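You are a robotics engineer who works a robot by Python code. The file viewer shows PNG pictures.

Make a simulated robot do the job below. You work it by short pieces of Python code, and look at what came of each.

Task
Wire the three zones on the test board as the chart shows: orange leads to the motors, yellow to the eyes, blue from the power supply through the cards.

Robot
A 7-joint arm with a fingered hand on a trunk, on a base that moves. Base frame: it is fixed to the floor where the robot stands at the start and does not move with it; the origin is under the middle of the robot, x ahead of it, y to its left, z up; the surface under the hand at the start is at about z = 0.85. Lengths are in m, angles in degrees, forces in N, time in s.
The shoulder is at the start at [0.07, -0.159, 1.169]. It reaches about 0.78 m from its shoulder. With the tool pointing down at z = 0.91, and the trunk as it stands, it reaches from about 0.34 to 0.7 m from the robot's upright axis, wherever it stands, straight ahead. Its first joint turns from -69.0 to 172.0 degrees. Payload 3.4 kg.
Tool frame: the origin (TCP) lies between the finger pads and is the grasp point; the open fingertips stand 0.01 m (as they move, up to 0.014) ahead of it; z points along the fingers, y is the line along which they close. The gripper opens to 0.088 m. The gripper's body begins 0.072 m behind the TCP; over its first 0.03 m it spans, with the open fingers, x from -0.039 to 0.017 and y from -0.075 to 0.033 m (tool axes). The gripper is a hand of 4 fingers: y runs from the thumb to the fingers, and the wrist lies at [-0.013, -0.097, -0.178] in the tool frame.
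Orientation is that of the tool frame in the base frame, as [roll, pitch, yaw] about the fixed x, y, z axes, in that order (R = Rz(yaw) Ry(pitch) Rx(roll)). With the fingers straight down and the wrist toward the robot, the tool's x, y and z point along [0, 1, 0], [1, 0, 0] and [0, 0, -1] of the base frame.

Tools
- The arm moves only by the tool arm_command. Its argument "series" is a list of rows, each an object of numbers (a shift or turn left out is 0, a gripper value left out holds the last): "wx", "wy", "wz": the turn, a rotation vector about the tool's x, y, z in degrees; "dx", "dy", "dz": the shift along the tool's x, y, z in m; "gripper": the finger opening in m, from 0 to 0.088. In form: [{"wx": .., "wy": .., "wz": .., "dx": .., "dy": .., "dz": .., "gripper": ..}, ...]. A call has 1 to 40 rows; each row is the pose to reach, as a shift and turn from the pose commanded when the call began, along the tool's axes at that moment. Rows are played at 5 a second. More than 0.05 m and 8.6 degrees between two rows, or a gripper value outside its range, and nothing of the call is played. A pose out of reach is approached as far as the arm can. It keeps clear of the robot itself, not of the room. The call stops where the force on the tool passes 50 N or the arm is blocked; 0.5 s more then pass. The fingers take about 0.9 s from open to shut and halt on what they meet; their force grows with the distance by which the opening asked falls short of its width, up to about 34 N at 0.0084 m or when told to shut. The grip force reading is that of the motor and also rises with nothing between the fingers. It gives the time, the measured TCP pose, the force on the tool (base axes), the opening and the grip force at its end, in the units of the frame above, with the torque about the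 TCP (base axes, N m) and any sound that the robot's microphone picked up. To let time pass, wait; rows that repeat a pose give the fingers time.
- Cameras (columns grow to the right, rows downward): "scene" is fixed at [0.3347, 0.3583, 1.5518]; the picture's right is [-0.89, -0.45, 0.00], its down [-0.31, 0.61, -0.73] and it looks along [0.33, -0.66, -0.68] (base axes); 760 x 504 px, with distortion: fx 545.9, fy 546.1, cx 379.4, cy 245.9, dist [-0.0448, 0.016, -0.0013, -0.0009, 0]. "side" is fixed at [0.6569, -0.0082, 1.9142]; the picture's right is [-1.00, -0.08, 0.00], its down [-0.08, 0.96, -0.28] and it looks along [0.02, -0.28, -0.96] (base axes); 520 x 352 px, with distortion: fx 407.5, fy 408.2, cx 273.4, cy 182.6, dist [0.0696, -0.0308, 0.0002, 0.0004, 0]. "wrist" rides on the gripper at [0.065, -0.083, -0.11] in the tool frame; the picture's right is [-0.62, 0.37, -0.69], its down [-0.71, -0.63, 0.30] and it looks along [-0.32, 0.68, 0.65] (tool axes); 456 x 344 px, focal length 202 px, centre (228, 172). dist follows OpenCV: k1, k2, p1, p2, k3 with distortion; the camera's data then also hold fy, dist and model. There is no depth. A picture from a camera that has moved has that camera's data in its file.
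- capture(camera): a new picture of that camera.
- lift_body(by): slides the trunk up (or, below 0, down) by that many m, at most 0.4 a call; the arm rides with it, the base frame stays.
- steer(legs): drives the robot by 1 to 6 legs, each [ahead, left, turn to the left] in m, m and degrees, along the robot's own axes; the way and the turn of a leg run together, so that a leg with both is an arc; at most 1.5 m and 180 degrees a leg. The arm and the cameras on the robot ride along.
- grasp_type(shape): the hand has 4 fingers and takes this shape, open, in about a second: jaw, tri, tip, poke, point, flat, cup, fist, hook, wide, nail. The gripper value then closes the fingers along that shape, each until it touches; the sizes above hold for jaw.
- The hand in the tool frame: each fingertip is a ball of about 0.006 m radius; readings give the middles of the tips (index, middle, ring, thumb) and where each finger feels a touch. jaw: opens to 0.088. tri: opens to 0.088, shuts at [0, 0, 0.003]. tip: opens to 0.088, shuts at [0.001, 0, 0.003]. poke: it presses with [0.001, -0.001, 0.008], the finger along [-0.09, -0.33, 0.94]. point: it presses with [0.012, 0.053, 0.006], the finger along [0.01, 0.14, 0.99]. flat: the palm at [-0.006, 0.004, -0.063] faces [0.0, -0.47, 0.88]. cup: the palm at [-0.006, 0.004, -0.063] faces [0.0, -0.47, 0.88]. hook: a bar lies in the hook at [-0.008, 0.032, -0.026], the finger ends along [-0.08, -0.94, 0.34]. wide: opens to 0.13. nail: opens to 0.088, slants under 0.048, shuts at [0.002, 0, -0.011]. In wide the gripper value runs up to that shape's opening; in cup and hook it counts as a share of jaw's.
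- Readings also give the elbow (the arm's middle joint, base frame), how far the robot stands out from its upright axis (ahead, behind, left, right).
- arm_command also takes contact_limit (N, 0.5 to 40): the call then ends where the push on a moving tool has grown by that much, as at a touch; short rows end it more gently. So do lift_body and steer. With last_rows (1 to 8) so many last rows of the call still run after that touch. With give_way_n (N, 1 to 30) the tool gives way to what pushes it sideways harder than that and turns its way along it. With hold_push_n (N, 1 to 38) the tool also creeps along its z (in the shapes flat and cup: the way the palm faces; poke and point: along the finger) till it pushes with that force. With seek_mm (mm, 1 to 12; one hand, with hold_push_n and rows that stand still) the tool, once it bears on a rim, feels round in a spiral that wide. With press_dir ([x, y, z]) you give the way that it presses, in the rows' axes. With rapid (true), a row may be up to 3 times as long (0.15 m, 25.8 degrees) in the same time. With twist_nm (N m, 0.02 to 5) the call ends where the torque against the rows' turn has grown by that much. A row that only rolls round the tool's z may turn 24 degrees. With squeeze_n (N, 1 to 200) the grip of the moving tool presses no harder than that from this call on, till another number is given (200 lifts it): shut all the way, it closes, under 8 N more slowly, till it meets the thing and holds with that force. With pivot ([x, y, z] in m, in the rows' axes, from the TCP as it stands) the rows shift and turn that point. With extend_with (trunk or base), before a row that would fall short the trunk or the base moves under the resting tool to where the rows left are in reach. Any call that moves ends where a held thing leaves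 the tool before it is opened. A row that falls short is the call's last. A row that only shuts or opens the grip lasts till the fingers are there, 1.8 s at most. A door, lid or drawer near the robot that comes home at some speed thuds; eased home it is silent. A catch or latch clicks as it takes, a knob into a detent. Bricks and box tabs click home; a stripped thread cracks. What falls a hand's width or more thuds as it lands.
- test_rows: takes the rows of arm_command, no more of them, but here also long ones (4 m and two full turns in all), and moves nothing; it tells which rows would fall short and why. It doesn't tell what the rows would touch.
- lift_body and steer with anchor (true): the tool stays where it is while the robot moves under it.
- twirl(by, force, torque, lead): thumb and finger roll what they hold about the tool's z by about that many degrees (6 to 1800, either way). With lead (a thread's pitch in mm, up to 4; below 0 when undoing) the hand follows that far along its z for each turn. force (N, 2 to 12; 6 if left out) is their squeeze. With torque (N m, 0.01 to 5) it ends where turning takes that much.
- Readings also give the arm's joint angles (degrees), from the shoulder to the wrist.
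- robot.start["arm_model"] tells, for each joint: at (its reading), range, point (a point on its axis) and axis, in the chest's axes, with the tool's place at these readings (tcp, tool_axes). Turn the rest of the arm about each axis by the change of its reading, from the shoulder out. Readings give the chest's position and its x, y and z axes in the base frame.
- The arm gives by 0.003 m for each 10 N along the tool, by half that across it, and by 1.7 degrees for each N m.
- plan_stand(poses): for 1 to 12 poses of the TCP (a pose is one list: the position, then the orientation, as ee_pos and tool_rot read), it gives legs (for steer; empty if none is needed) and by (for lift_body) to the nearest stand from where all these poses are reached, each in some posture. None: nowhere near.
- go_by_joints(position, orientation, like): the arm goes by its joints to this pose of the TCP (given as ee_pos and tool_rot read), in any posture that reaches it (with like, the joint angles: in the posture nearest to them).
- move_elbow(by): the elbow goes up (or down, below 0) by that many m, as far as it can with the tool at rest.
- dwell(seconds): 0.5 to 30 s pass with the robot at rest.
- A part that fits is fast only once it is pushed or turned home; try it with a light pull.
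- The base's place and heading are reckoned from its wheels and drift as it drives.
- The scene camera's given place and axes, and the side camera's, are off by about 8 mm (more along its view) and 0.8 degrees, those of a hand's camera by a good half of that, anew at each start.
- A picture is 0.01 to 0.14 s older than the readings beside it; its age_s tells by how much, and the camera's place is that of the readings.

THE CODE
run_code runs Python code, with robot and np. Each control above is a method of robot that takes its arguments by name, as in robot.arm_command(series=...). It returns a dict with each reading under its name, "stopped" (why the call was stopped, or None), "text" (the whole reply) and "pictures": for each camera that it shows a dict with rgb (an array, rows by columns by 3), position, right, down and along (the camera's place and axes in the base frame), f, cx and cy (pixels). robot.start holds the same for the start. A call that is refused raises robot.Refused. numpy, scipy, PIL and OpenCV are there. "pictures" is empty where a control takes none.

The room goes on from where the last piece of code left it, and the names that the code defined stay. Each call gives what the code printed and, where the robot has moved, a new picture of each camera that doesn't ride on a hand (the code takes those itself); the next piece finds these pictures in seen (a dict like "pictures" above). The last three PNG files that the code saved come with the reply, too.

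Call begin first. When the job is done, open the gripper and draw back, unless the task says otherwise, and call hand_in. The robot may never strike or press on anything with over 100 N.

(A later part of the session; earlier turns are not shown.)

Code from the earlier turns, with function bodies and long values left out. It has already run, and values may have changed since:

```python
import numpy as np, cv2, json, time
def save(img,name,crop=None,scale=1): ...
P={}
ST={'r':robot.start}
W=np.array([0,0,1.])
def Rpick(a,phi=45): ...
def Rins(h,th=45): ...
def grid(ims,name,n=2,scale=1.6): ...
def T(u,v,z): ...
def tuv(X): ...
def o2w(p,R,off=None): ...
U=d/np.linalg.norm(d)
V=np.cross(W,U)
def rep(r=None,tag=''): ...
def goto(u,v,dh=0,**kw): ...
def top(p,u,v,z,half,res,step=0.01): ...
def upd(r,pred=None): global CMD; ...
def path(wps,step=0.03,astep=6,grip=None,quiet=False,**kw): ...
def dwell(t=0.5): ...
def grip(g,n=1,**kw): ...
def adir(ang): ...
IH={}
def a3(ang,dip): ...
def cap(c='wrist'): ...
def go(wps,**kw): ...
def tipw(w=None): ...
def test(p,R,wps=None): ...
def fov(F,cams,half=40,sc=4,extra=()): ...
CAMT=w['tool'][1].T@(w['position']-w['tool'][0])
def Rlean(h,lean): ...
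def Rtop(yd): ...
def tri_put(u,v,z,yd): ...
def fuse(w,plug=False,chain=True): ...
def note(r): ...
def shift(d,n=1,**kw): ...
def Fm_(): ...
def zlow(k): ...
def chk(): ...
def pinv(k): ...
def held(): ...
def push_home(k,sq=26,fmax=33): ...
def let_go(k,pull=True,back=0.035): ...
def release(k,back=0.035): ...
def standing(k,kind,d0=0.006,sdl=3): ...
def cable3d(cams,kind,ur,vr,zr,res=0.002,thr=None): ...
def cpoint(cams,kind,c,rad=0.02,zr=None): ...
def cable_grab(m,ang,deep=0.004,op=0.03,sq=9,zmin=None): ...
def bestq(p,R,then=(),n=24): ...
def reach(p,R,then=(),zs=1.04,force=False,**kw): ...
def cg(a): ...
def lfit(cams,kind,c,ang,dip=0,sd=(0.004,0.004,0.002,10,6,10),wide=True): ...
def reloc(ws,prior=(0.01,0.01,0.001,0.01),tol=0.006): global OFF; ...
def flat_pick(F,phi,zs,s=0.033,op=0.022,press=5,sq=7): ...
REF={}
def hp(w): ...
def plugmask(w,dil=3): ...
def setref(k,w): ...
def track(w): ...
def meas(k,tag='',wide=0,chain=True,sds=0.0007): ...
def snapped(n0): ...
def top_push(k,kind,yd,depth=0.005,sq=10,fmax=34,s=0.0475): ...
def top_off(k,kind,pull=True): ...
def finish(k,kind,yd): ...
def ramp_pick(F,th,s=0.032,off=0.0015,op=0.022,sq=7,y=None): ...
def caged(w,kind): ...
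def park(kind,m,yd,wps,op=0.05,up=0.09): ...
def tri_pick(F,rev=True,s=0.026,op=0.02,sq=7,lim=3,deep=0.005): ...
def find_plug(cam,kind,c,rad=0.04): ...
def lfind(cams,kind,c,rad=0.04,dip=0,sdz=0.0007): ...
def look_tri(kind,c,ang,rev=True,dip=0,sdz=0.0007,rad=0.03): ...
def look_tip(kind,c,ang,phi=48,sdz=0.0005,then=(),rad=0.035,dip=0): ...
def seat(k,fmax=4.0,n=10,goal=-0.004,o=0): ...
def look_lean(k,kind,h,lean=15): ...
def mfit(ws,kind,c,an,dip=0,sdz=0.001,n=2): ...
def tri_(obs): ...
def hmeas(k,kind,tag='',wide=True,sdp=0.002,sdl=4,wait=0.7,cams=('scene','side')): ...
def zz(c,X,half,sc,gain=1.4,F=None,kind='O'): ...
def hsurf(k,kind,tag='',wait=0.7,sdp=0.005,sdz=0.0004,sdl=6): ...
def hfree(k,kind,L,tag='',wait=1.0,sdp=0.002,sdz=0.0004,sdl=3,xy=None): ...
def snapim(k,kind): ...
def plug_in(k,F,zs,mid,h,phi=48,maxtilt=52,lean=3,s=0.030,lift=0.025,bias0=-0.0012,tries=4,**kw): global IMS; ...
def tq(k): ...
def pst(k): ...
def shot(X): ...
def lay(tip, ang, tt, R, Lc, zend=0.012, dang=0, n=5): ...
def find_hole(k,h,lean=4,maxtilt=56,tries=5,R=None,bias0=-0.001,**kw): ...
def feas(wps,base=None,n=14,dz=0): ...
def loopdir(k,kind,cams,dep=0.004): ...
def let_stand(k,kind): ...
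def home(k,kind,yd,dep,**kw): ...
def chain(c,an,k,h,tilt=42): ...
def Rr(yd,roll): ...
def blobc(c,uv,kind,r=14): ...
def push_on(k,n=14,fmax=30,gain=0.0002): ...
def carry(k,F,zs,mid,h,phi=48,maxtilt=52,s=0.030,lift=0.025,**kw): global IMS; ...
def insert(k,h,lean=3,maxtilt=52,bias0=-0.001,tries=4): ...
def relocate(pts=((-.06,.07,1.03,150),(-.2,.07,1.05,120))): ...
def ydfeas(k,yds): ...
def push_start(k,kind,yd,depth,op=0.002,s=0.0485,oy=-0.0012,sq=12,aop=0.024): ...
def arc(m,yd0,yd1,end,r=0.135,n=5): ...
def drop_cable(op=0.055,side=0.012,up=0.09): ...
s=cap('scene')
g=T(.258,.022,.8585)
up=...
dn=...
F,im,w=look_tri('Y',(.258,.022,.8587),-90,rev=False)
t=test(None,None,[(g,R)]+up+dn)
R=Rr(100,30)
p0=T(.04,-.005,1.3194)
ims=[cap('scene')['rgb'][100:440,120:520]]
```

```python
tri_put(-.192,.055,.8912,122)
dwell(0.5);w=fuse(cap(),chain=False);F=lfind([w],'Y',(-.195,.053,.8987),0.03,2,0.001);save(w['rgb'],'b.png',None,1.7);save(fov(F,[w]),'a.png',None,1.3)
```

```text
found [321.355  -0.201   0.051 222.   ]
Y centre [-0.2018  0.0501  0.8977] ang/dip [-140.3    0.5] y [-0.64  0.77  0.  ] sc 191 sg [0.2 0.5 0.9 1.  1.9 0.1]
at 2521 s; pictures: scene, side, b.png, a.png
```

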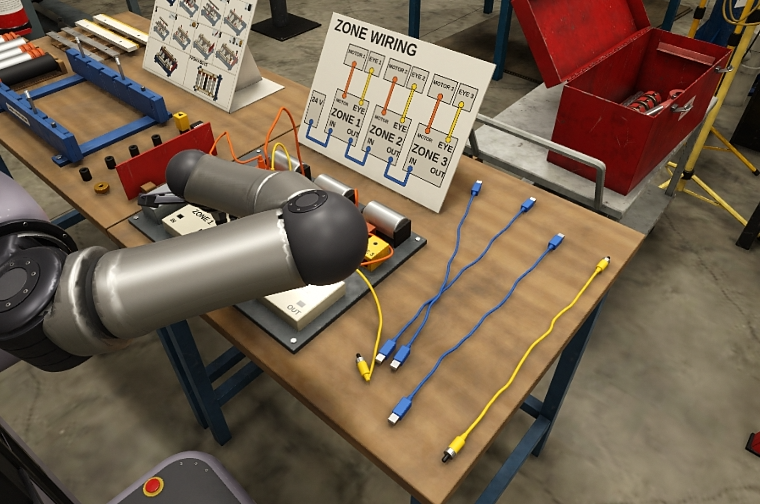

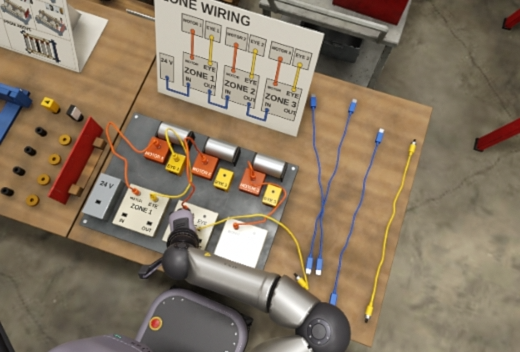

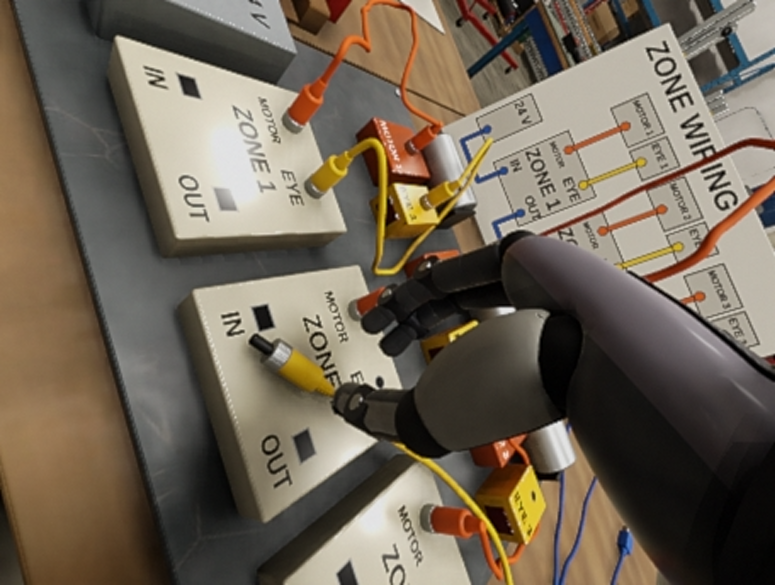

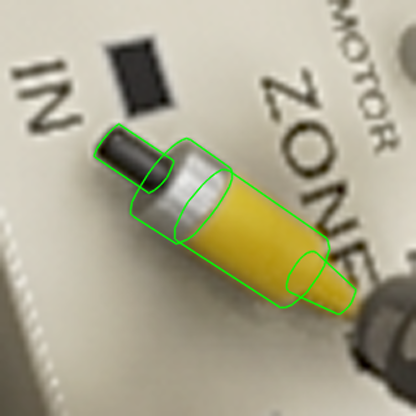

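```python
go([(T(-.16,.04,.985),Rtop(125))],quiet=True)
F,im,w=look_tip('Y',(-.202,.05,.8987),-140);save(im,'b.png',None,1.2)
k='Z2E';h=105
mid=[(T(-.185,.06,.955),Rpick(adir(-118),22)),(T(-.175,.08,.965),Rpick(adir(-90),0)),(T(-.172,.095,.965),Rins(adir(h),25))]
if F['sc']>100:
    ok=carry(k,F,.8912,mid,h)
    if ok: ok=insert(k,h)
```

```text
found [275.392  -0.204   0.048 222.   ]
Y centre [-0.201   0.0498  0.8986] ang/dip [-141.6    0.2] y [-0.62  0.78  0.  ] sc 169 sg [0.6 0.3 0.5 1.1 1.8 0.1]
Y centre [-0.2011  0.0494  0.8989] ang/dip [-142.3    1. ] y [-0.61  0.79  0.  ] sc 151 sg [0.5 0.3 0.5 1.1 1.4 0.1]
tips above surface [6.2 7.2] touch [True, False, False, True] [-0.2, 0.4, 2.6] lateral -1.3
hand [30.7  1.8 38.8 -0.6  0.1  0. ] sc 176
  w 0.002 gf 7.2
hand [30.1  1.5 38.2  0.  -0.  -0. ] sc 181
hand [30.5  1.7 43.9  1.5  0.  -0. ] sc 122
 hover tip [0.9 1.6 9.3] lean [-1.  2.] h [30.4  1.9 43.6  1.6 -0. ] sc135 F [ 0.2  0.3 -0.2] gf 3.1 5 ncc0.00
 over  tip [ 0.5 -1.1  4.1] lean [-0.  2.] h [30.2  1.9 43.4  1.7 -0. ] sc131 F [ 0.2  0.2 -0.2] gf 3.3 5 ncc0.95
 poke  tip [-1.9  2.2 -1.5] lean [ 1. -2.] h [30.3  0.8 39.3  1.8 -0. ] sc144 F [-0.5  0.  -0.1] gf 3.2 5 ncc0.92
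 more  tip [-1.8  2.1 -1.6] lean [ 1. -1.] h [30.1  1.  40.1  1.8 -0. ] sc142 F [-0.  -0.1  1.1] gf 3.1 5 ncc0.92
 more  tip [-1.9  2.1 -1.5] lean [ 1. -2.] h [29.6  0.8 39.3  1.8 -0. ] sc138 F [0.2 0.1 2.6] gf 7.3 5 ncc0.93
   bias 2.0
 lift  tip [-1.2 -1.6  5.5] lean [-1.  5.] h [30.5  1.1 46.   1.6 -0. ] sc149 F [-0.   0.1 -0. ] gf 3.0 5 ncc0.96
 over  tip [-1.   1.1  2.8] lean [-1.  4.] h [30.5  1.1 45.6  1.7 -0. ] sc138 F [ 0.1  0.2 -0.2] gf 3.2 5 ncc0.96
 poke  tip [-1.9  2.2 -2.9] lean [-1.  4.] h [30.8 -0.6 45.2  1.8 -0. ] sc120 F [-0.5  0.2  1.1] gf 3.7 5 ncc0.93
 seat  tip [-1.8  2.3 -3. ] lean [0. 2.] h [30.9 -1.  43.2  2.3 -0. ] sc118 F [-0.6 -0.   1.9] gf 2.7 5 ncc0.92
 seat  tip [-0.5  1.3 -2.8] lean [0. 2.] h [30.9 -1.1 43.   2.4 -0. ] sc105 F [0.4 0.5 1.9] gf 3.3 5 ncc0.91
 seat  tip [-0.9  1.1 -3.4] lean [ 1. -2.] h [30.8 -0.6 38.7  2.  -0. ] sc111 F [0.  0.5 2.6] gf 6.9 5 ncc0.90
 seat  tip [-0.6  1.  -3.7] lean [ 1. -3.] h [30.4 -0.8 37.9  1.8 -0. ] sc105 F [-0.2  0.2  4.7] gf 6.9 5 ncc0.88
 seat  tip [-1.   1.  -4.8] lean [ 2. -3.] h [30.3 -0.7 37.5  2.  -0. ] sc104 F [-0.1 -0.1  4.2] gf 7.0 6 ncc0.89
found True
 t 2558.9 uvz [-0.1718  0.1034  0.9196] Fuvw [-0.4  0.6  4.4] w 0.0014 gf 7.0 q [  86   58   75  129 -116  -26  -41]   {'mean force': [0.14, 0.09, 4.21], 'touch': [[0.0011, 0.0055, 0.0035], None, None, [0.0012, -0.008, 0.0029]]}
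at 2559 s; pictures: scene, side, a.png, b.png
```

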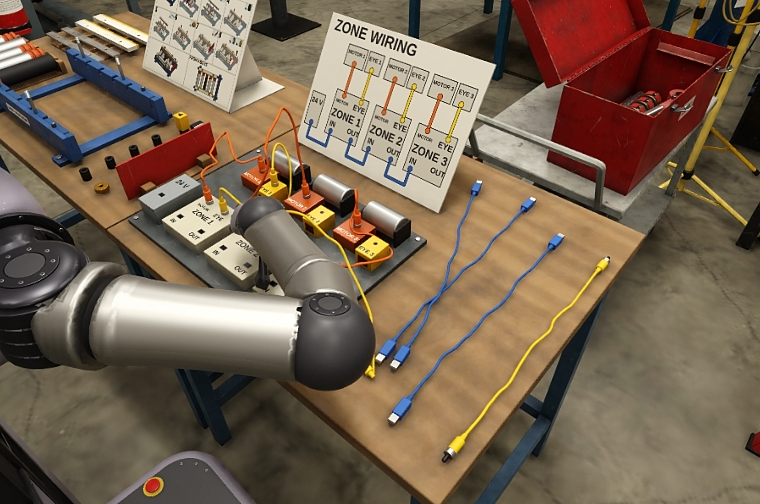

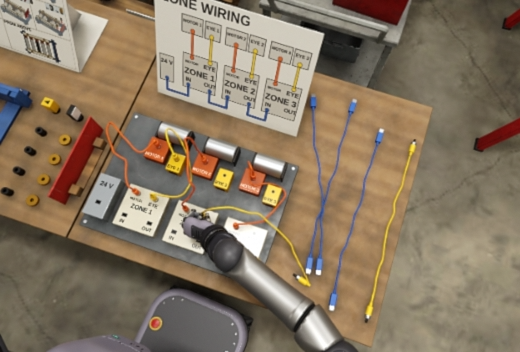

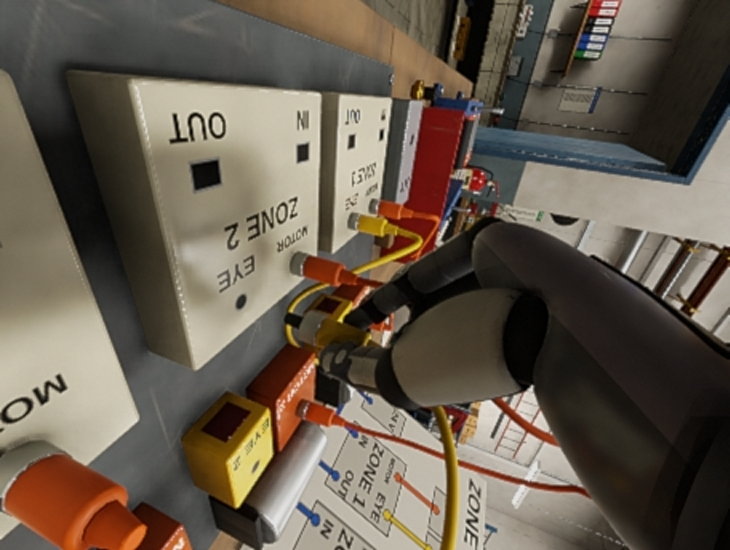

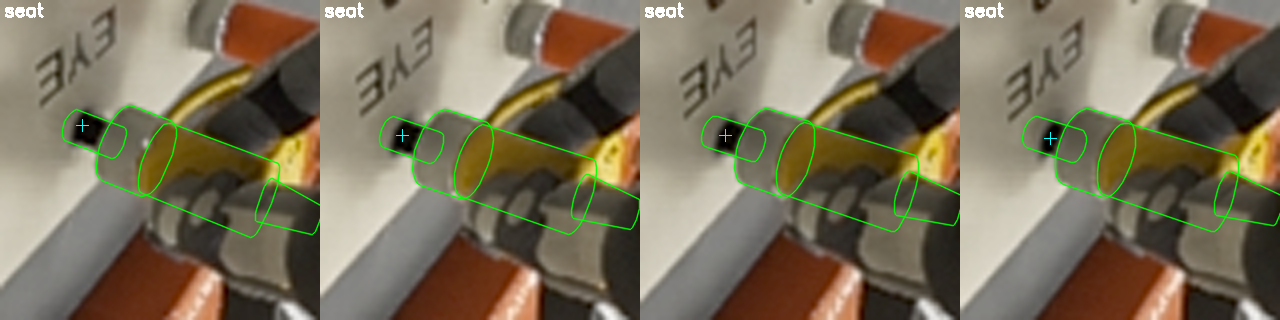

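```python
def find_hole(k,h,lean=4,maxtilt=56,tries=5,R=None,bias0=-0.001,**kw):
    th=IH['h'][2];R=Rlean(h,max(lean,th-maxtilt)) if R is None else R;d=R@(IH['tip']-CAMT);el=-d[2]/np.linalg.norm(d[:2]);d[2]=0;d/=np.linalg.norm(d);lt=np.cross(W,d);REF.clear()
    r=go([(P[k]+0.0105*W-R@IH['tip'],R)],quiet=True,step=0.015);chk();IH['sdpsi']=1.3;e=meas(k,'hover',1,False,0.003);IH['psi0']=IH['h'][3];IH['sdpsi']=0.5;setref(k,IH['w'])
    b=bias0
    for t in range(tries):
        aim=b*d+(0.0035-b*el)*W
        shift(aim-e)
        for i in range(3):
            e=meas(k,'over');chk()
            if np.linalg.norm((aim-e)[:2])<0.0009 or i==2: break
            shift((aim-e)*0.7)
        r=shift(-(e[2]+0.005+b*el)*W+(aim-e)*[.6,.6,0],8,contact_limit=2.0);chk();e=meas(k,'poke',sds=0.0015)
        for j in range(4):
            if Fm_()[2]>1.3 or e[2]<-0.002 or np.linalg.norm((e-b*d)[:2])>0.005 or not held(): break
            shift(-0.0012*W);e=meas(k,'more',sds=0.0015)
        if (e[2]+b*el<-0.0003 and np.linalg.norm((e-b*d)[:2])<0.0033) or (e[2]<-0.001 and abs(e@d)<0.004 and abs(e@lt)<0.002):
            z0=e[2];e=seat(k,o=0.5*(b*d-b*el*W),fmax=4.5)
            if e[2]<-0.0026 and abs(e@lt)<0.002 and (abs(e@d)<0.003 or (abs(e@d)<0.0055 and z0-e[2]>0.0018)): return True
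            b=b+(0.0012 if t%2 else -0.0012)*0.7
        else:
            bn=-np.clip((zlow(k)-0.0001)/max(el,0.3),-0.003,0.003);b=0.6*bn+0.4*b
        chk();print('   bias %.1f'%(b*1e3));shift((0.002-min(e[2],0)+0.003+0.0005*Fm_()[2])*W);note(dwell(0.5));e=meas(k,'lift',1,sds=0.002)
    return False
dep,az,L=let_stand(k,'Y')
```

```text
Z2E tip [ 0.  0. -5.] top leans (u,v) [-0.5  0.2] sc 150 sg [0.3 0.3 0.7 1.5 1.7 0.1]
cable [[0, 0, 45], [1, -1, 52], [3, -1, 58], [5, -1, 64]]
az -11 L 5
at 2572 s; pictures: scene, side, a.png
```

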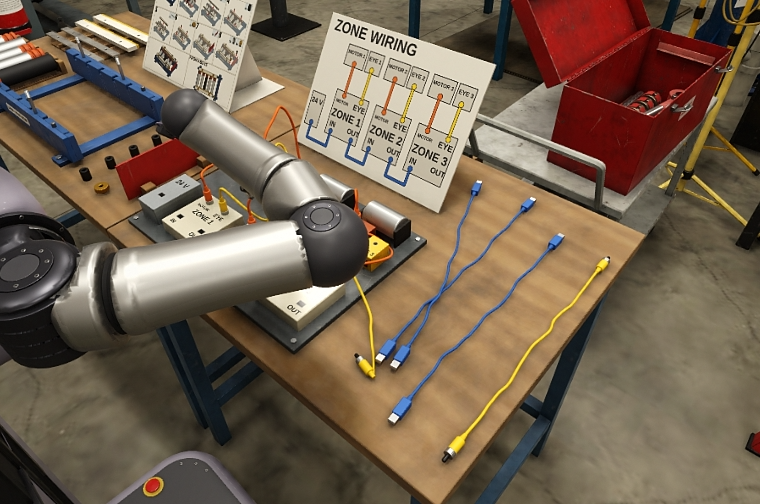

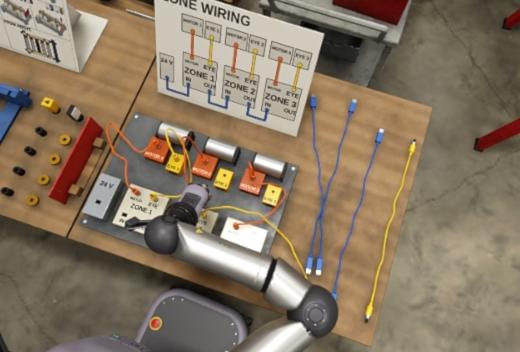

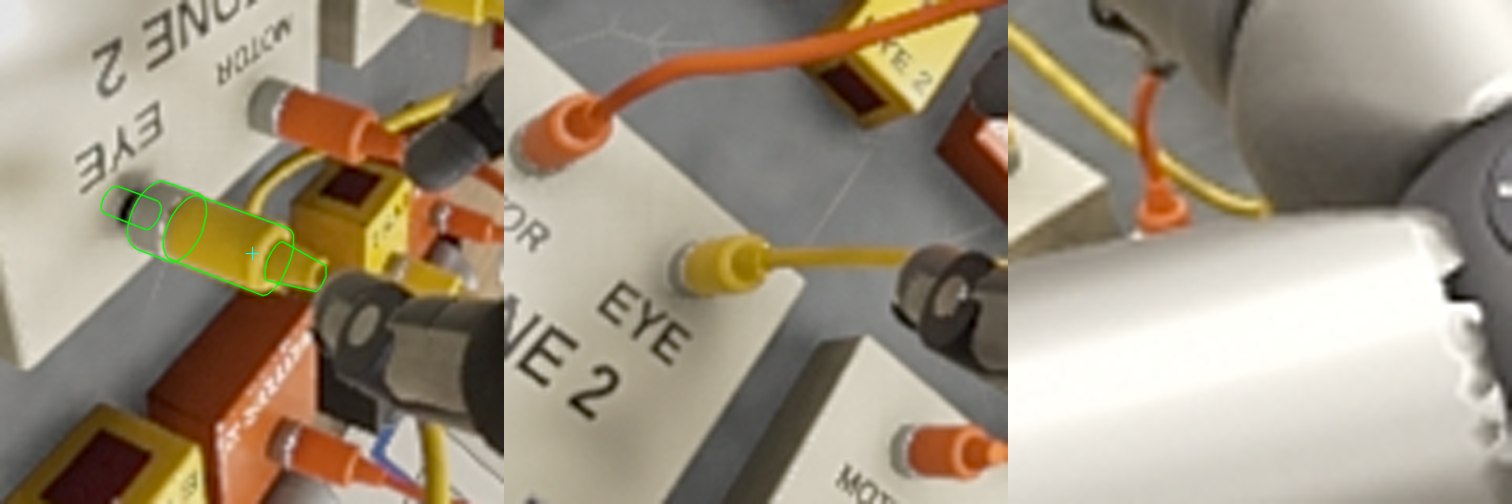

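```python
ok=home(k,'Y',102,dep)
```

```text
at plug [-0.1  0.4  0.3] plug [ 0.6 -0.7  0. ] sc 63 2 None None [ 0.2 -0.1  0.1]
  z 46.4 [ 0.6 -0.7] [-0.1 -0.1  0.6] M [-11.  36. -20.] 0.1 tips y [6.3, 7.1, -7.3, -8.4] [[2, 3, 4], None, None, [0, -2, 3]]
  z 46.2 [ 1.  -1.9] [ 0.1 -0.4  2.5] M [-22. -18.  11.] 0.1 tips y [7.3, 6.3, -6.4, -7.8] [[3, 4, 4], [-5, 4, 8], None, [0, -3, 4]]
  z 44.0 [ 2.5 -1.2] [0.6 0.  6.6] M [-29.  33.   2.] 0.0 tips y [8.3, 6.8, -6.4, -7.0] [[3, 4, 4], [-6, 4, 8], None, [0, -1, 3]]
  z 43.2 [ 1.5 -1.8] [1.1 1.1 8.6] M [-24.   2.  36.] 0.1 tips y [6.7, 7.3, -4.4, -7.9] [[3, 4, 3], [-6, 4, 9], None, None]
  z 40.2 [ 0.3 -2.3] [-0.7  0.8  9.5] M [ -1. -20.  16.] 4.8 tips y [6.7, 3.6, -4.1, -6.2] [[6, 8, 8], [-4, 2, 6], None, [1, -2, 2]]
   HEARD snap
  z 38.2 [-0.2 -2.5] [-0.4  0.4  8.5] M [ 67. -18. -21.] 3.0 tips y [6.6, 3.3, -5.4, -5.3] [[4, 5, 8], [-5, 1, 5], None, [0, -2, 2]]
SNAP
  z 37.6 [ 0.7 -2.6] [ 0.1  0.8 10.8] M [-18.  73. -15.] 0.8 tips y [5.6, 2.9, -5.6, -7.7] [[6, 5, 7], [-6, 2, 6], None, [0, -3, 5]]
   pull [-1.4  2.6 -2.9]
Z2E tip [ 0.  -0.  -9.5] top leans (u,v) [0.6 0.1] sc 71 sg [0.2 0.3 0.9 0.6 0.9 0.1]
home True ['E1', 'M1', 'M2', 'M3', 'Z1E', 'Z1M', 'Z2E', 'Z2M', 'Z3M']
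at 2605 s; pictures: scene, side, a.png
```

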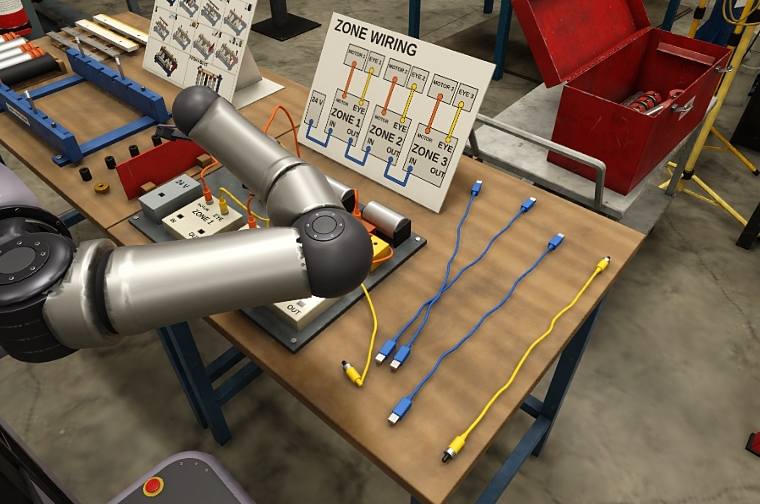

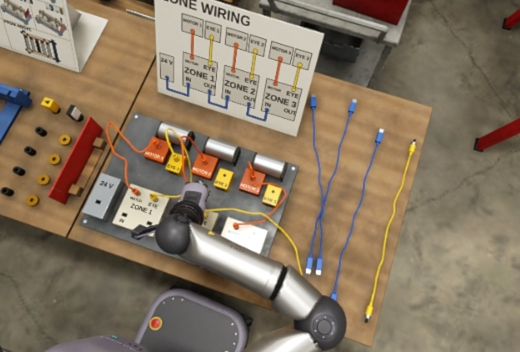

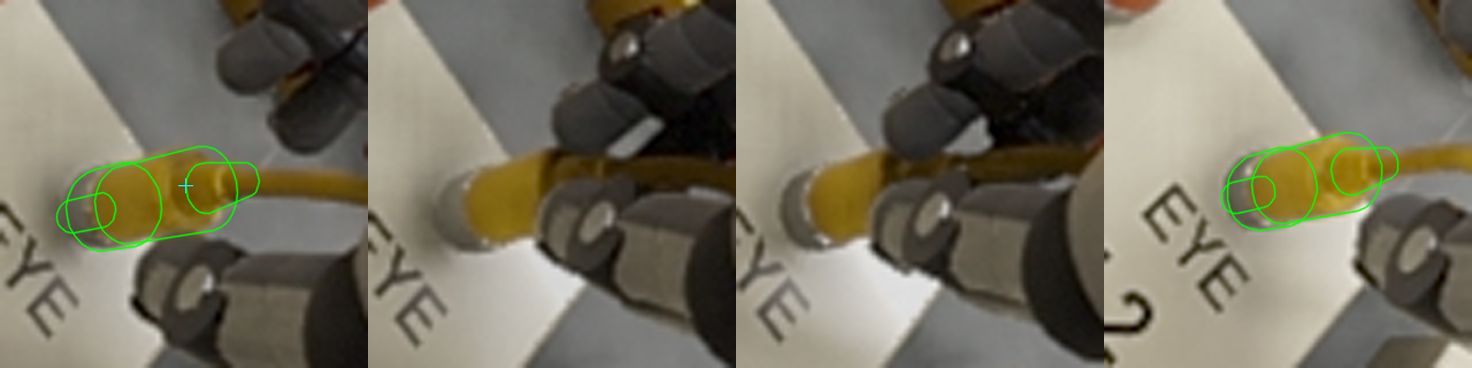

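```python
R=Rtop(90);go([(T(-.15,.05,1.06),Rtop(100))],quiet=True);reach(T(.10,.04,.96),R,[(T(.1,.02,.86),R)],grip=0.022);dwell(0.5);w=fuse(cap(),chain=False);s=cap('scene');sd=cap('side')
grid([top(w,.09,.06,.8585,.09,.0004),top(s,.09,.06,.8585,.09,.0004)],'a.png',2,1.4)
F=lfind([w],'Y',(.1,.015,.8588),0.03)
```

```text
posture [ 161.  113.   41.  139. -110.  -88.   30.] margin 4
found [331.33    0.109   0.019 168.   ]
Y centre [0.1075 0.0187 0.8589] ang/dip [165.4   0.5] y [0.25 0.97 0.  ] sc 220 sg [0.3 0.3 0.7 0.8 2.  0.1]
at 2611 s; pictures: scene, side, a.png
```

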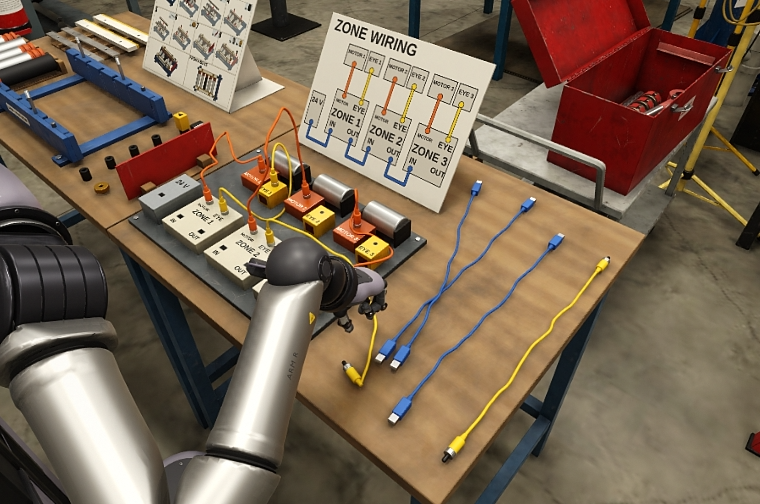

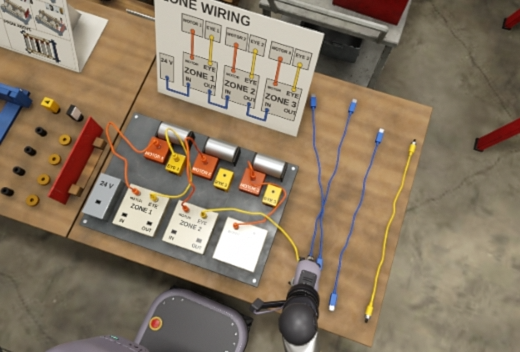

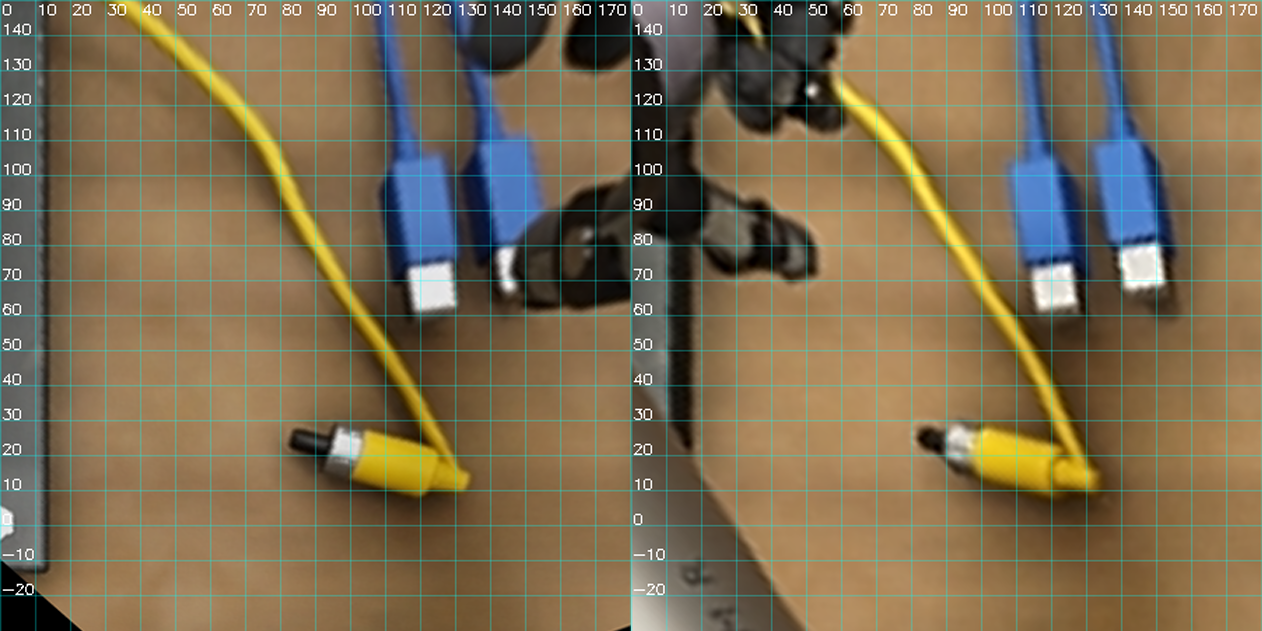

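```python
m,t=cpoint([w,s,sd],'Y',(.076,.107,.859),0.012,(.852,.88))
yd=np.degrees(np.arctan2(t[1],t[0]))+90
wps=[(T(.068,.13,.875),Rtop(yd-8)),(T(.058,.18,.88),Rtop(190)),(T(.058,.225,.875),Rtop(183))]
R=Rtop(yd);reach(T(m[0],m[1],.94),R,[(T(*m),R)]+wps,grip=0.02,force=True)
print('elbow',tuv(o2w(np.array(ST['r']['elbow']),np.eye(3))[0]))
R,wg=cable_grab(m,yd,deep=0.001,op=0.018)
r=path(wps[:1],step=0.01,contact_limit=3,quiet=True);w=cap();n=caged(w,'Y');print(n)
if n>25:
    r=path(wps[1:],step=0.012,contact_limit=3,quiet=True);dwell(0.5)
grid([wg['rgb'],cap()['rgb']],'a.png',2,1.5)
```

```text
cable at [0.0755 0.1076 0.8592] ang 127 slope 11 spread [1.2 3.9 8.1] max 1.04
posture [ 141.   33.   10.   81.   -7.  -88. -134.] margin 28
elbow [ 0.1354 -0.0643  1.282 ]
grab [0.0739 0.1089 0.8633] [None, [-0.0111, 0.0041, 0.0116], None, None] 0.0002
85
at 2629 s; pictures: scene, side, a.png
```

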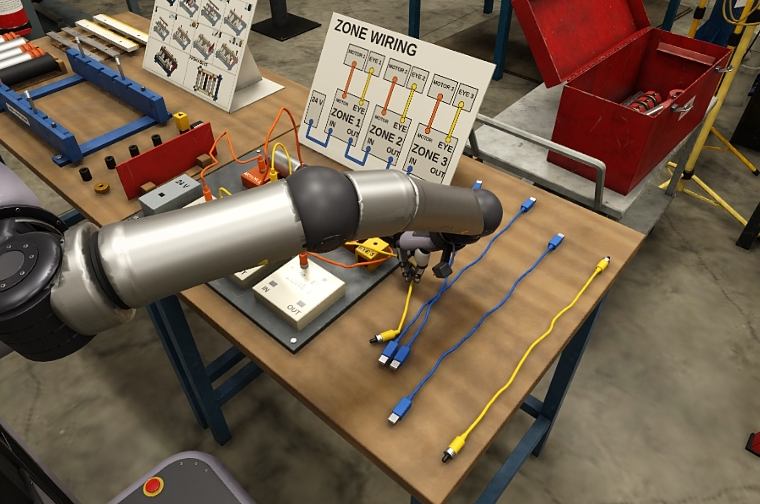

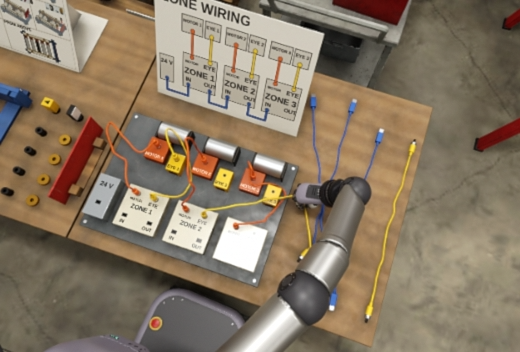

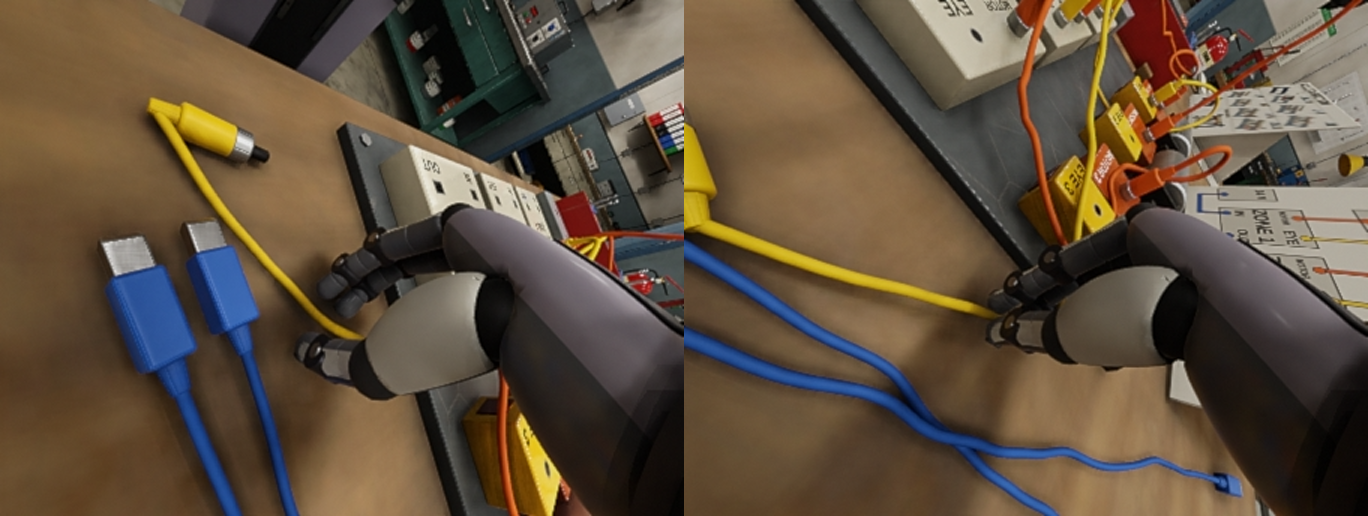

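```python
r=path([(T(.052,.215,.895),Rtop(168)),(T(.052,.225,.89),Rtop(158)),(T(.055,.25,.873),Rtop(160))],step=0.008,astep=3,contact_limit=3,quiet=True);dwell(0.5);rep(r)
s=cap('scene');w=fuse(cap(),chain=False);F=lfind([s],'Y',(.065,.115,.8588),0.035)
grid([fov(F,[s],40,5),cv2.resize(w['rgb'],(530,400))[:,:400]],'a.png',2,1.5)
```

```text
t 2632.8 uvz [0.053  0.241  0.8777] Fuvw [-2.9 -1.2  0.3] w 0.0002 gf 9.1 q [ 109   30   18   62   13  -51 -104] STOP: stopped in row 13: the force on the tool changed by as much as was asked; the commanded pose now lies on the row's line, as far along as the tool got {'stopped in row 13': "the force on the tool changed by as much as was asked; the commanded pose now lies on the row's line, as far along as the tool got"}
found [319.685   0.091   0.116 276.   ]
Y centre [0.091  0.1129 0.8578] ang/dip [-83.8  -1.7] y [-0.99 -0.11  0.  ] sc 215 sg [0.5 0.6 0.7 1.2 2.  0.1]
at 2633 s; pictures: scene, side, a.png
```

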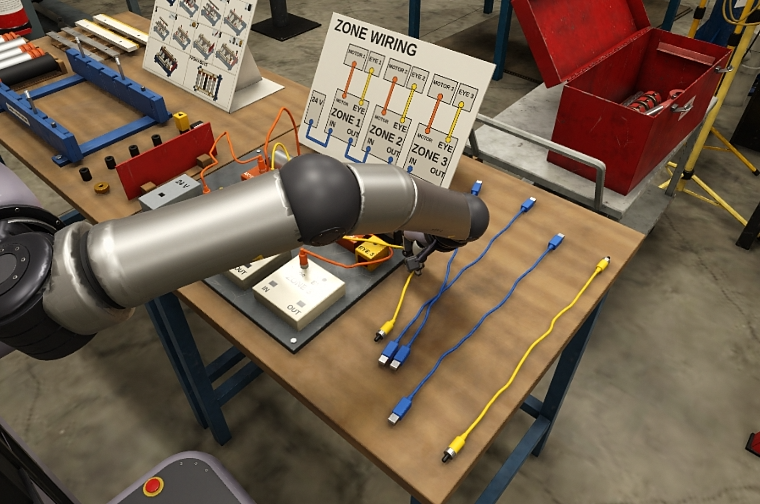

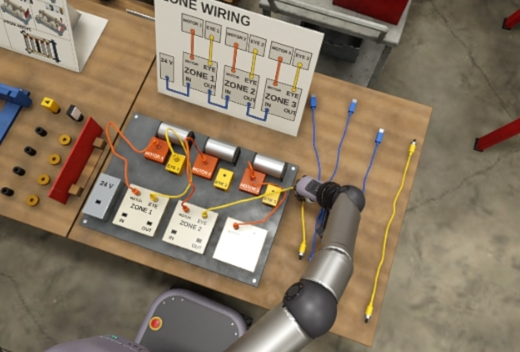

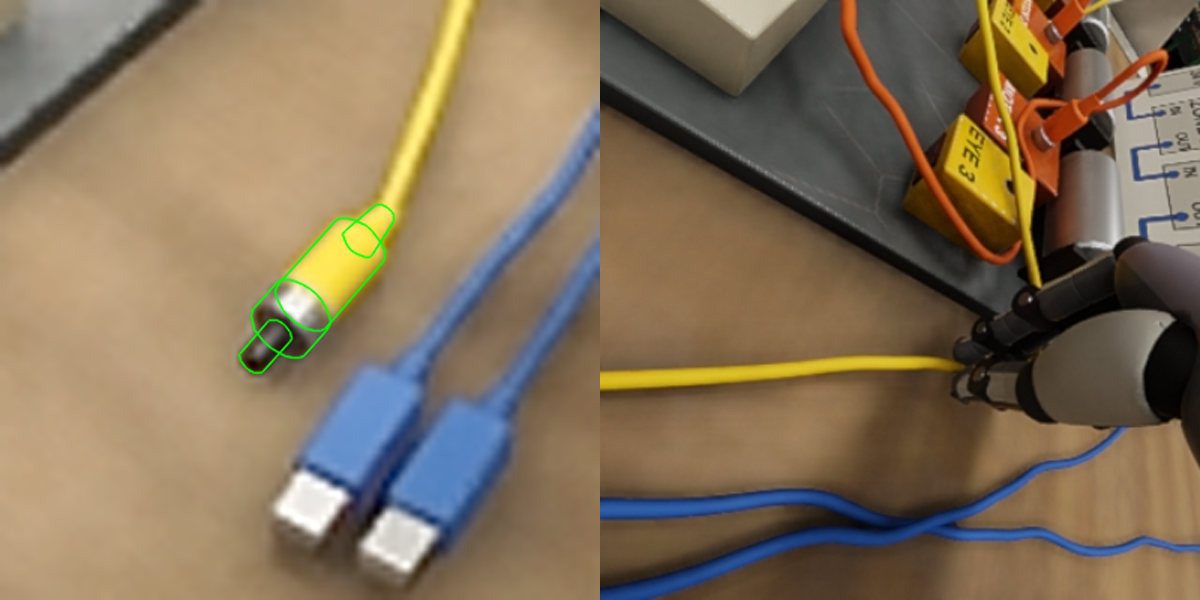

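```python
shift(-0.008*U-0.003*V,2);note(grip(0.05,4));note(dwell(0.5));w0=cap()
shift(-0.012*U-0.03*V+0.012*W,5);shift(0.06*W,6);note(dwell(0.5));w=fuse(cap(),chain=False);s=cap('scene')
F=lfind([s],'Y',(.09,.113,.8588),0.035)
grid([w0['rgb'],w['rgb']],'a.png',2,1.5)
```

```text
found [312.287   0.089   0.136 264.   ]
Y centre [0.0882 0.1338 0.8581] ang/dip [-95.7  -1.4] y [-1.   0.1  0. ] sc 240 sg [0.6 0.6 0.7 1.4 2.1 0.1]
at 2640 s; pictures: scene, side, a.png
```

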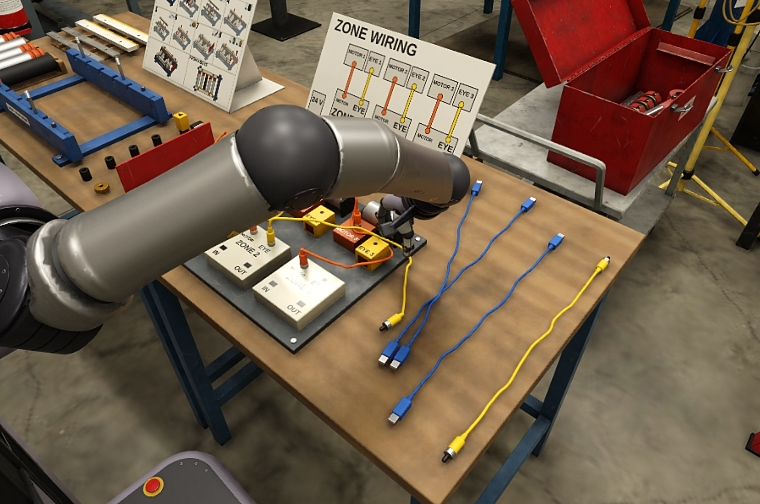

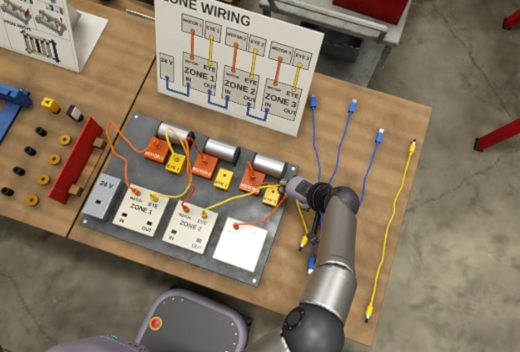

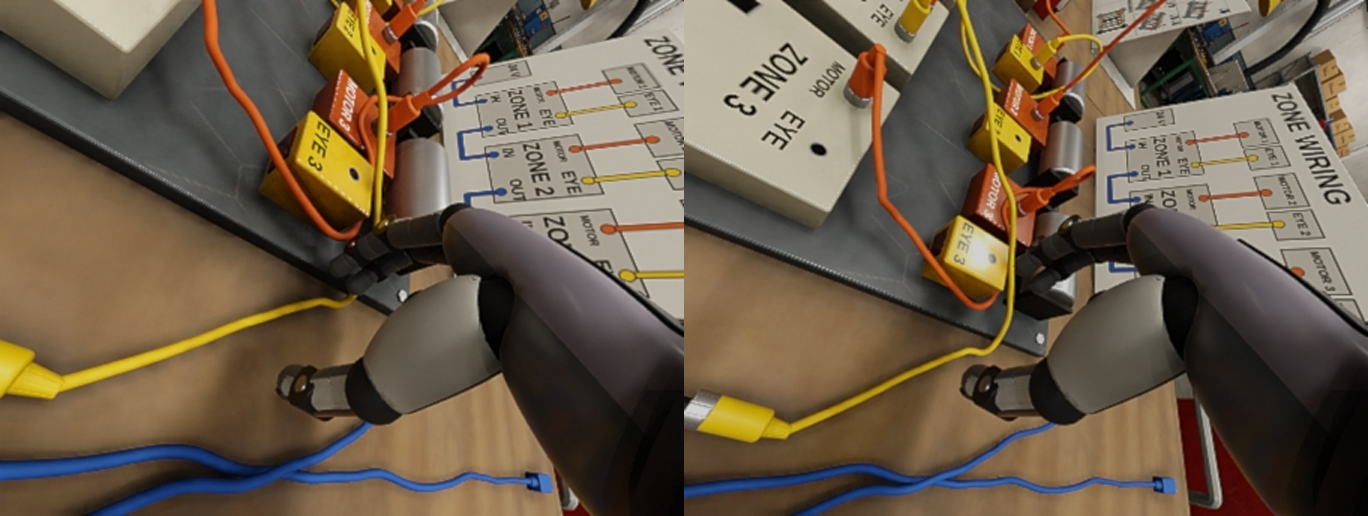

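```python
k='E2';h=95
mid=[(T(.07,.13,.97),Rpick(adir(-95),33)),(T(0,.14,1.08),Rpick(adir(-90),3)),(T(-.09,.18,1.12),Rins(adir(95),27)),(T(-.15,.22,1.05),Rins(adir(95),38))]
g=T(.088,.139,.8585);ch=[(g+0.035*W,Rpick(adir(-96),48)),(g,Rpick(adir(-96),48))]+mid+[(P[k]+0.025*W,Rins(adir(h),45))]
for base in (None,(-.14,-.32),(-.09,-.32),(-.04,-.32)): print(base,feas(ch,base,20)[0])
```

```text
None -9
(-0.14, -0.32) -9
(-0.09, -0.32) -1
(-0.04, -0.32) 15.674675159992617
at 2640 s; pictures: none, as the robot has not moved
```

```python
go([(T(.0,.15,1.06),Rtop(160)),(T(-.06,.08,1.12),Rtop(160))],quiet=True)
goto(-.04,-.32)
relocate(((.05,.08,1.04,170),(.0,.05,1.02,150)))
reach(T(.08,.15,1.0),Rtop(178),ch,grip=0.022)
F,im,w=look_tip('Y',(.088,.134,.8587),-96);save(im,'b.png',None,1.3)
t=test(None,None,ch);print(t[:200])
if t.startswith('every') and F['sc']>100: ok=carry(k,F,.8515,mid,h,maxtilt=48,op=0.02)
```

```text
base [-0.0429 -0.3192  0.    ] -107.86968785911147 None
reloc 7 rms 0.34 d [ 1.9  0.5 -0. ] dyaw -0.06
base [-0.0414 -0.3188  0.    ] -107.83073080170661
posture [ 100.   17.   45.   31.   -1. -112.  -59.] margin -1
Traceback (most recent call last):
  File "code283", line 5, in <module>
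    F,im,w=look_tip('Y',(.088,.134,.8587),-96);save(im,'b.png',None,1.3)
           ~~~~~~~~^^^^^^^^^^^^^^^^^^^^^^^^^^^
  File "code176", line 24, in look_tip
    reach(g+0.035*W-0.03*adir(ang),R,[(g,R)]+list(then),grip=0.022);dwell(0.5);w=fuse(cap(),chain=False)
    ~~~~~^^^^^^^^^^^^^^^^^^^^^^^^^^^^^^^^^^^^^^^^^^^^^^^^^^^^^^^^^^
  File "code147", line 16, in reach
    return go([(p,R)],quiet=True,**kw)
  File "code52", line 18, in go
    if not t.startswith('every'): raise Short(t)
                                  ^^^^^^^^^^^^^^
Short: would fall short: row 3 (row 3: joint 6 at its end (1 is at the shoulder); short by 0.038 m and 0.0 degrees; the last pose is in reach with the trunk moved by -0.05 m; with extend_with the robot looks for a place from which the rows are in reach)
at 2655 s; pictures: scene, side
```

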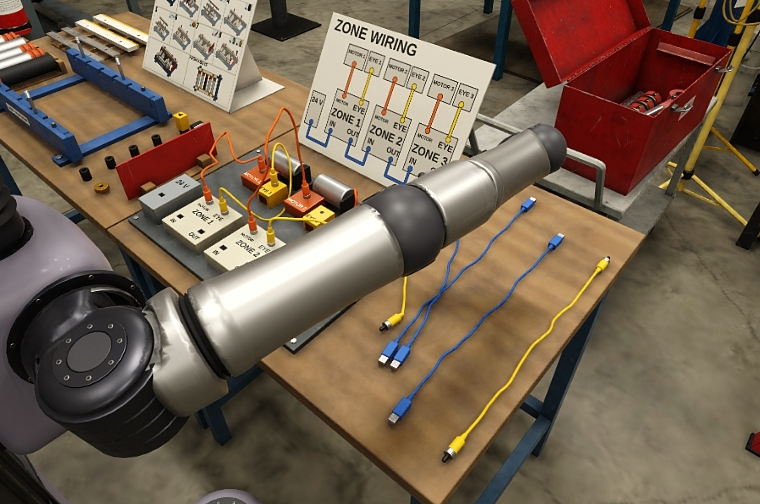

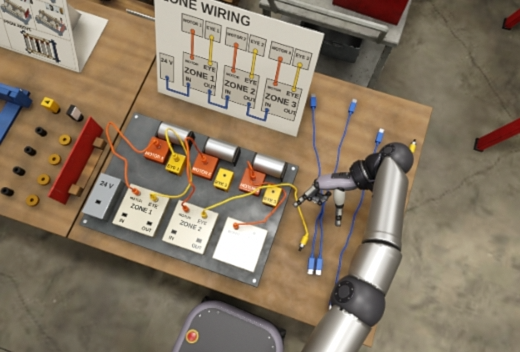

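```python
rep();print(ST['r']['trunk travel left (down, up)'])
t=test(None,None,[(T(.088,.135,.98),Rpick(adir(-96),35))]+ch);print(t[:300])
if t.startswith('every'):
    go([(T(.088,.135,.98),Rpick(adir(-96),35)),(T(.088,.148,.895),Rpick(adir(-96),44))],quiet=True,grip=0.022);dwell(0.5);w=fuse(cap(),chain=False)
    F=lfind([w],'Y',(.088,.134,.8587),0.03,0,0.0005);F['views']=[w];save(fov(F,[w]),'b.png',None,1.3);print(test(None,None,ch)[:200])
```

```text
t 2654.9 uvz [0.092  0.1732 1.0388] Fuvw [0.9 0.1 0.7] w 0.0831 gf 0.0 q [ 101   16   41   32    3 -112  -61]   {}
[-0.785, 0.055]
every row is in reach
found [103.709   0.093   0.124 216.   ]
Y centre [0.0942 0.1237 0.8586] ang/dip [-141.9   -0.2] y [-0.62  0.79  0.  ] sc 14 sg [0.9 0.8 0.5 2.6 3.3 0.1]
every row is in reach
at 2657 s; pictures: scene, side, b.png
```

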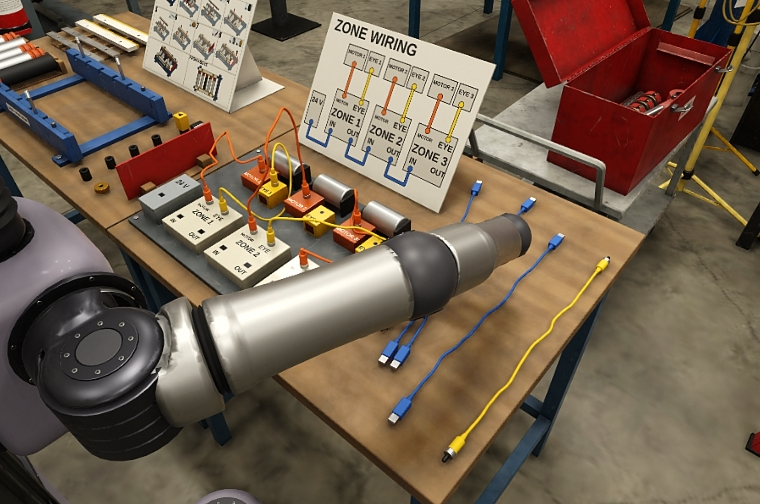

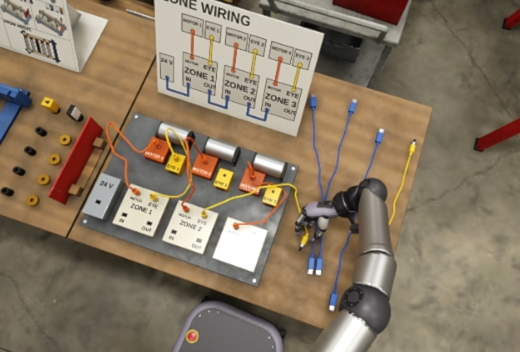

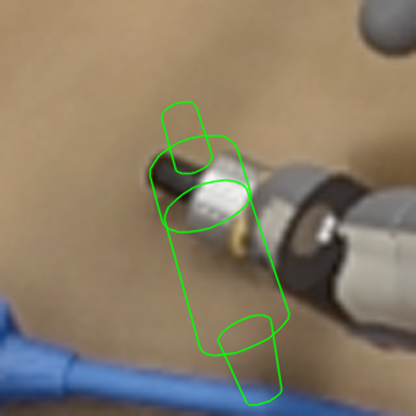

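```python
def mkF(kind,c,an,dip=0):
    a=a3(an,dip);return dict(kind=kind,a=a,y=np.cross(adir(an),W),tip=T(*c)+0.025*a,c=T(*c),sc=200,sg=np.zeros(6))
F=mkF('Y',(.0882,.1338,.8587),-95.7)
ok=carry(k,F,.8515,mid,h,maxtilt=48,op=0.02)
```

```text
Y centre [0.0886 0.1341 0.8589] ang/dip [-96.9   0.5] y [-0.99  0.12  0.  ] sc 131 sg [0.4 0.4 0.5 1.  1.4 0.1]
tips above surface [6.  7.7] touch [False, False, False, True] [1.3, -0.6, 3.2] lateral -1.0
hand [32.5  2.2 40.7  2.5  0.3  0. ] sc 156
  w 0.0061 gf 7.1
hand [31.5  1.2 38.   0.7 -0.1  0. ] sc 148
hand [31.5  0.3 40.6  0.7 -0.1  0. ] sc 164
at 2674 s; pictures: scene, side, a.png
```

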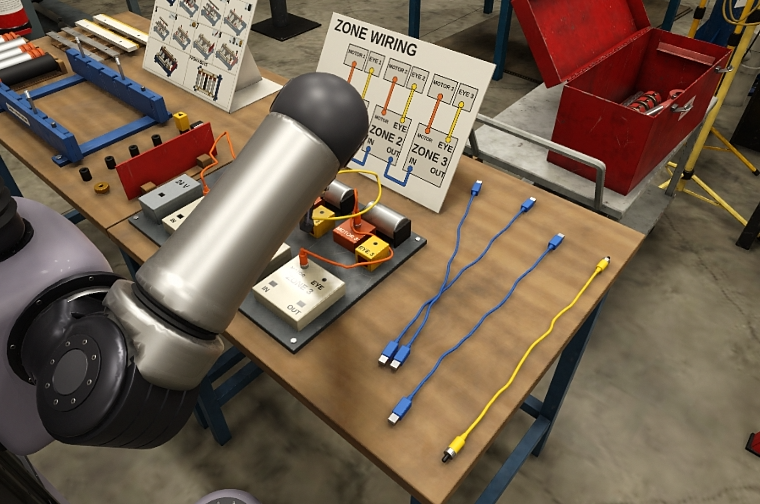

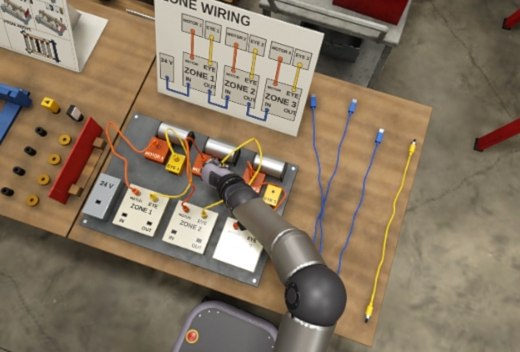

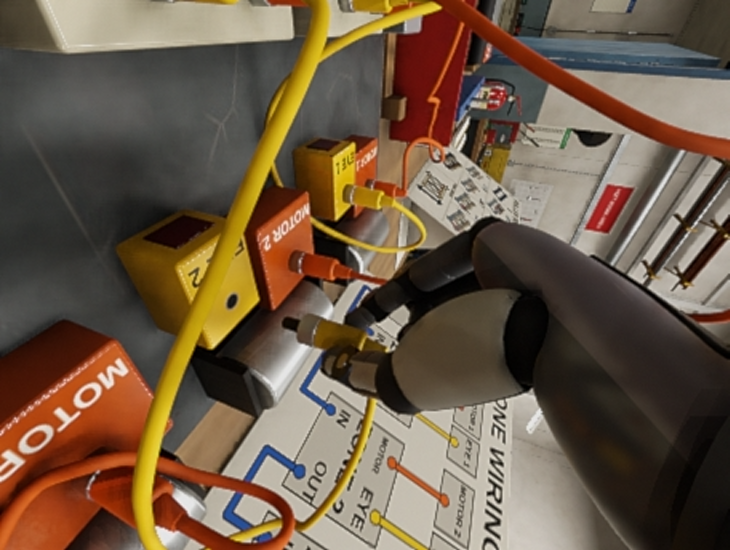

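```python
R=Rlean(h,3);go([(P[k]+0.0105*W-R@IH['tip'],R)],quiet=True,step=0.015);e=meas(k,'hover',1,False,0.002);w=IH['w']
t,a=tipw(w);save(zz(w,P[k]+0.015*W,60,6,F=dict(tip=t,a=a,y=U),kind='Y'),'a.png')
```

```text
hover tip [-0.4  0.1 12.3] lean [-0.  4.] h [31.8  0.3 41.2  0.8  0. ] sc108 F [-0.3 -0.2  0. ] gf 2.4 1 ncc0.00
at 2675 s; pictures: scene, side, a.png
```

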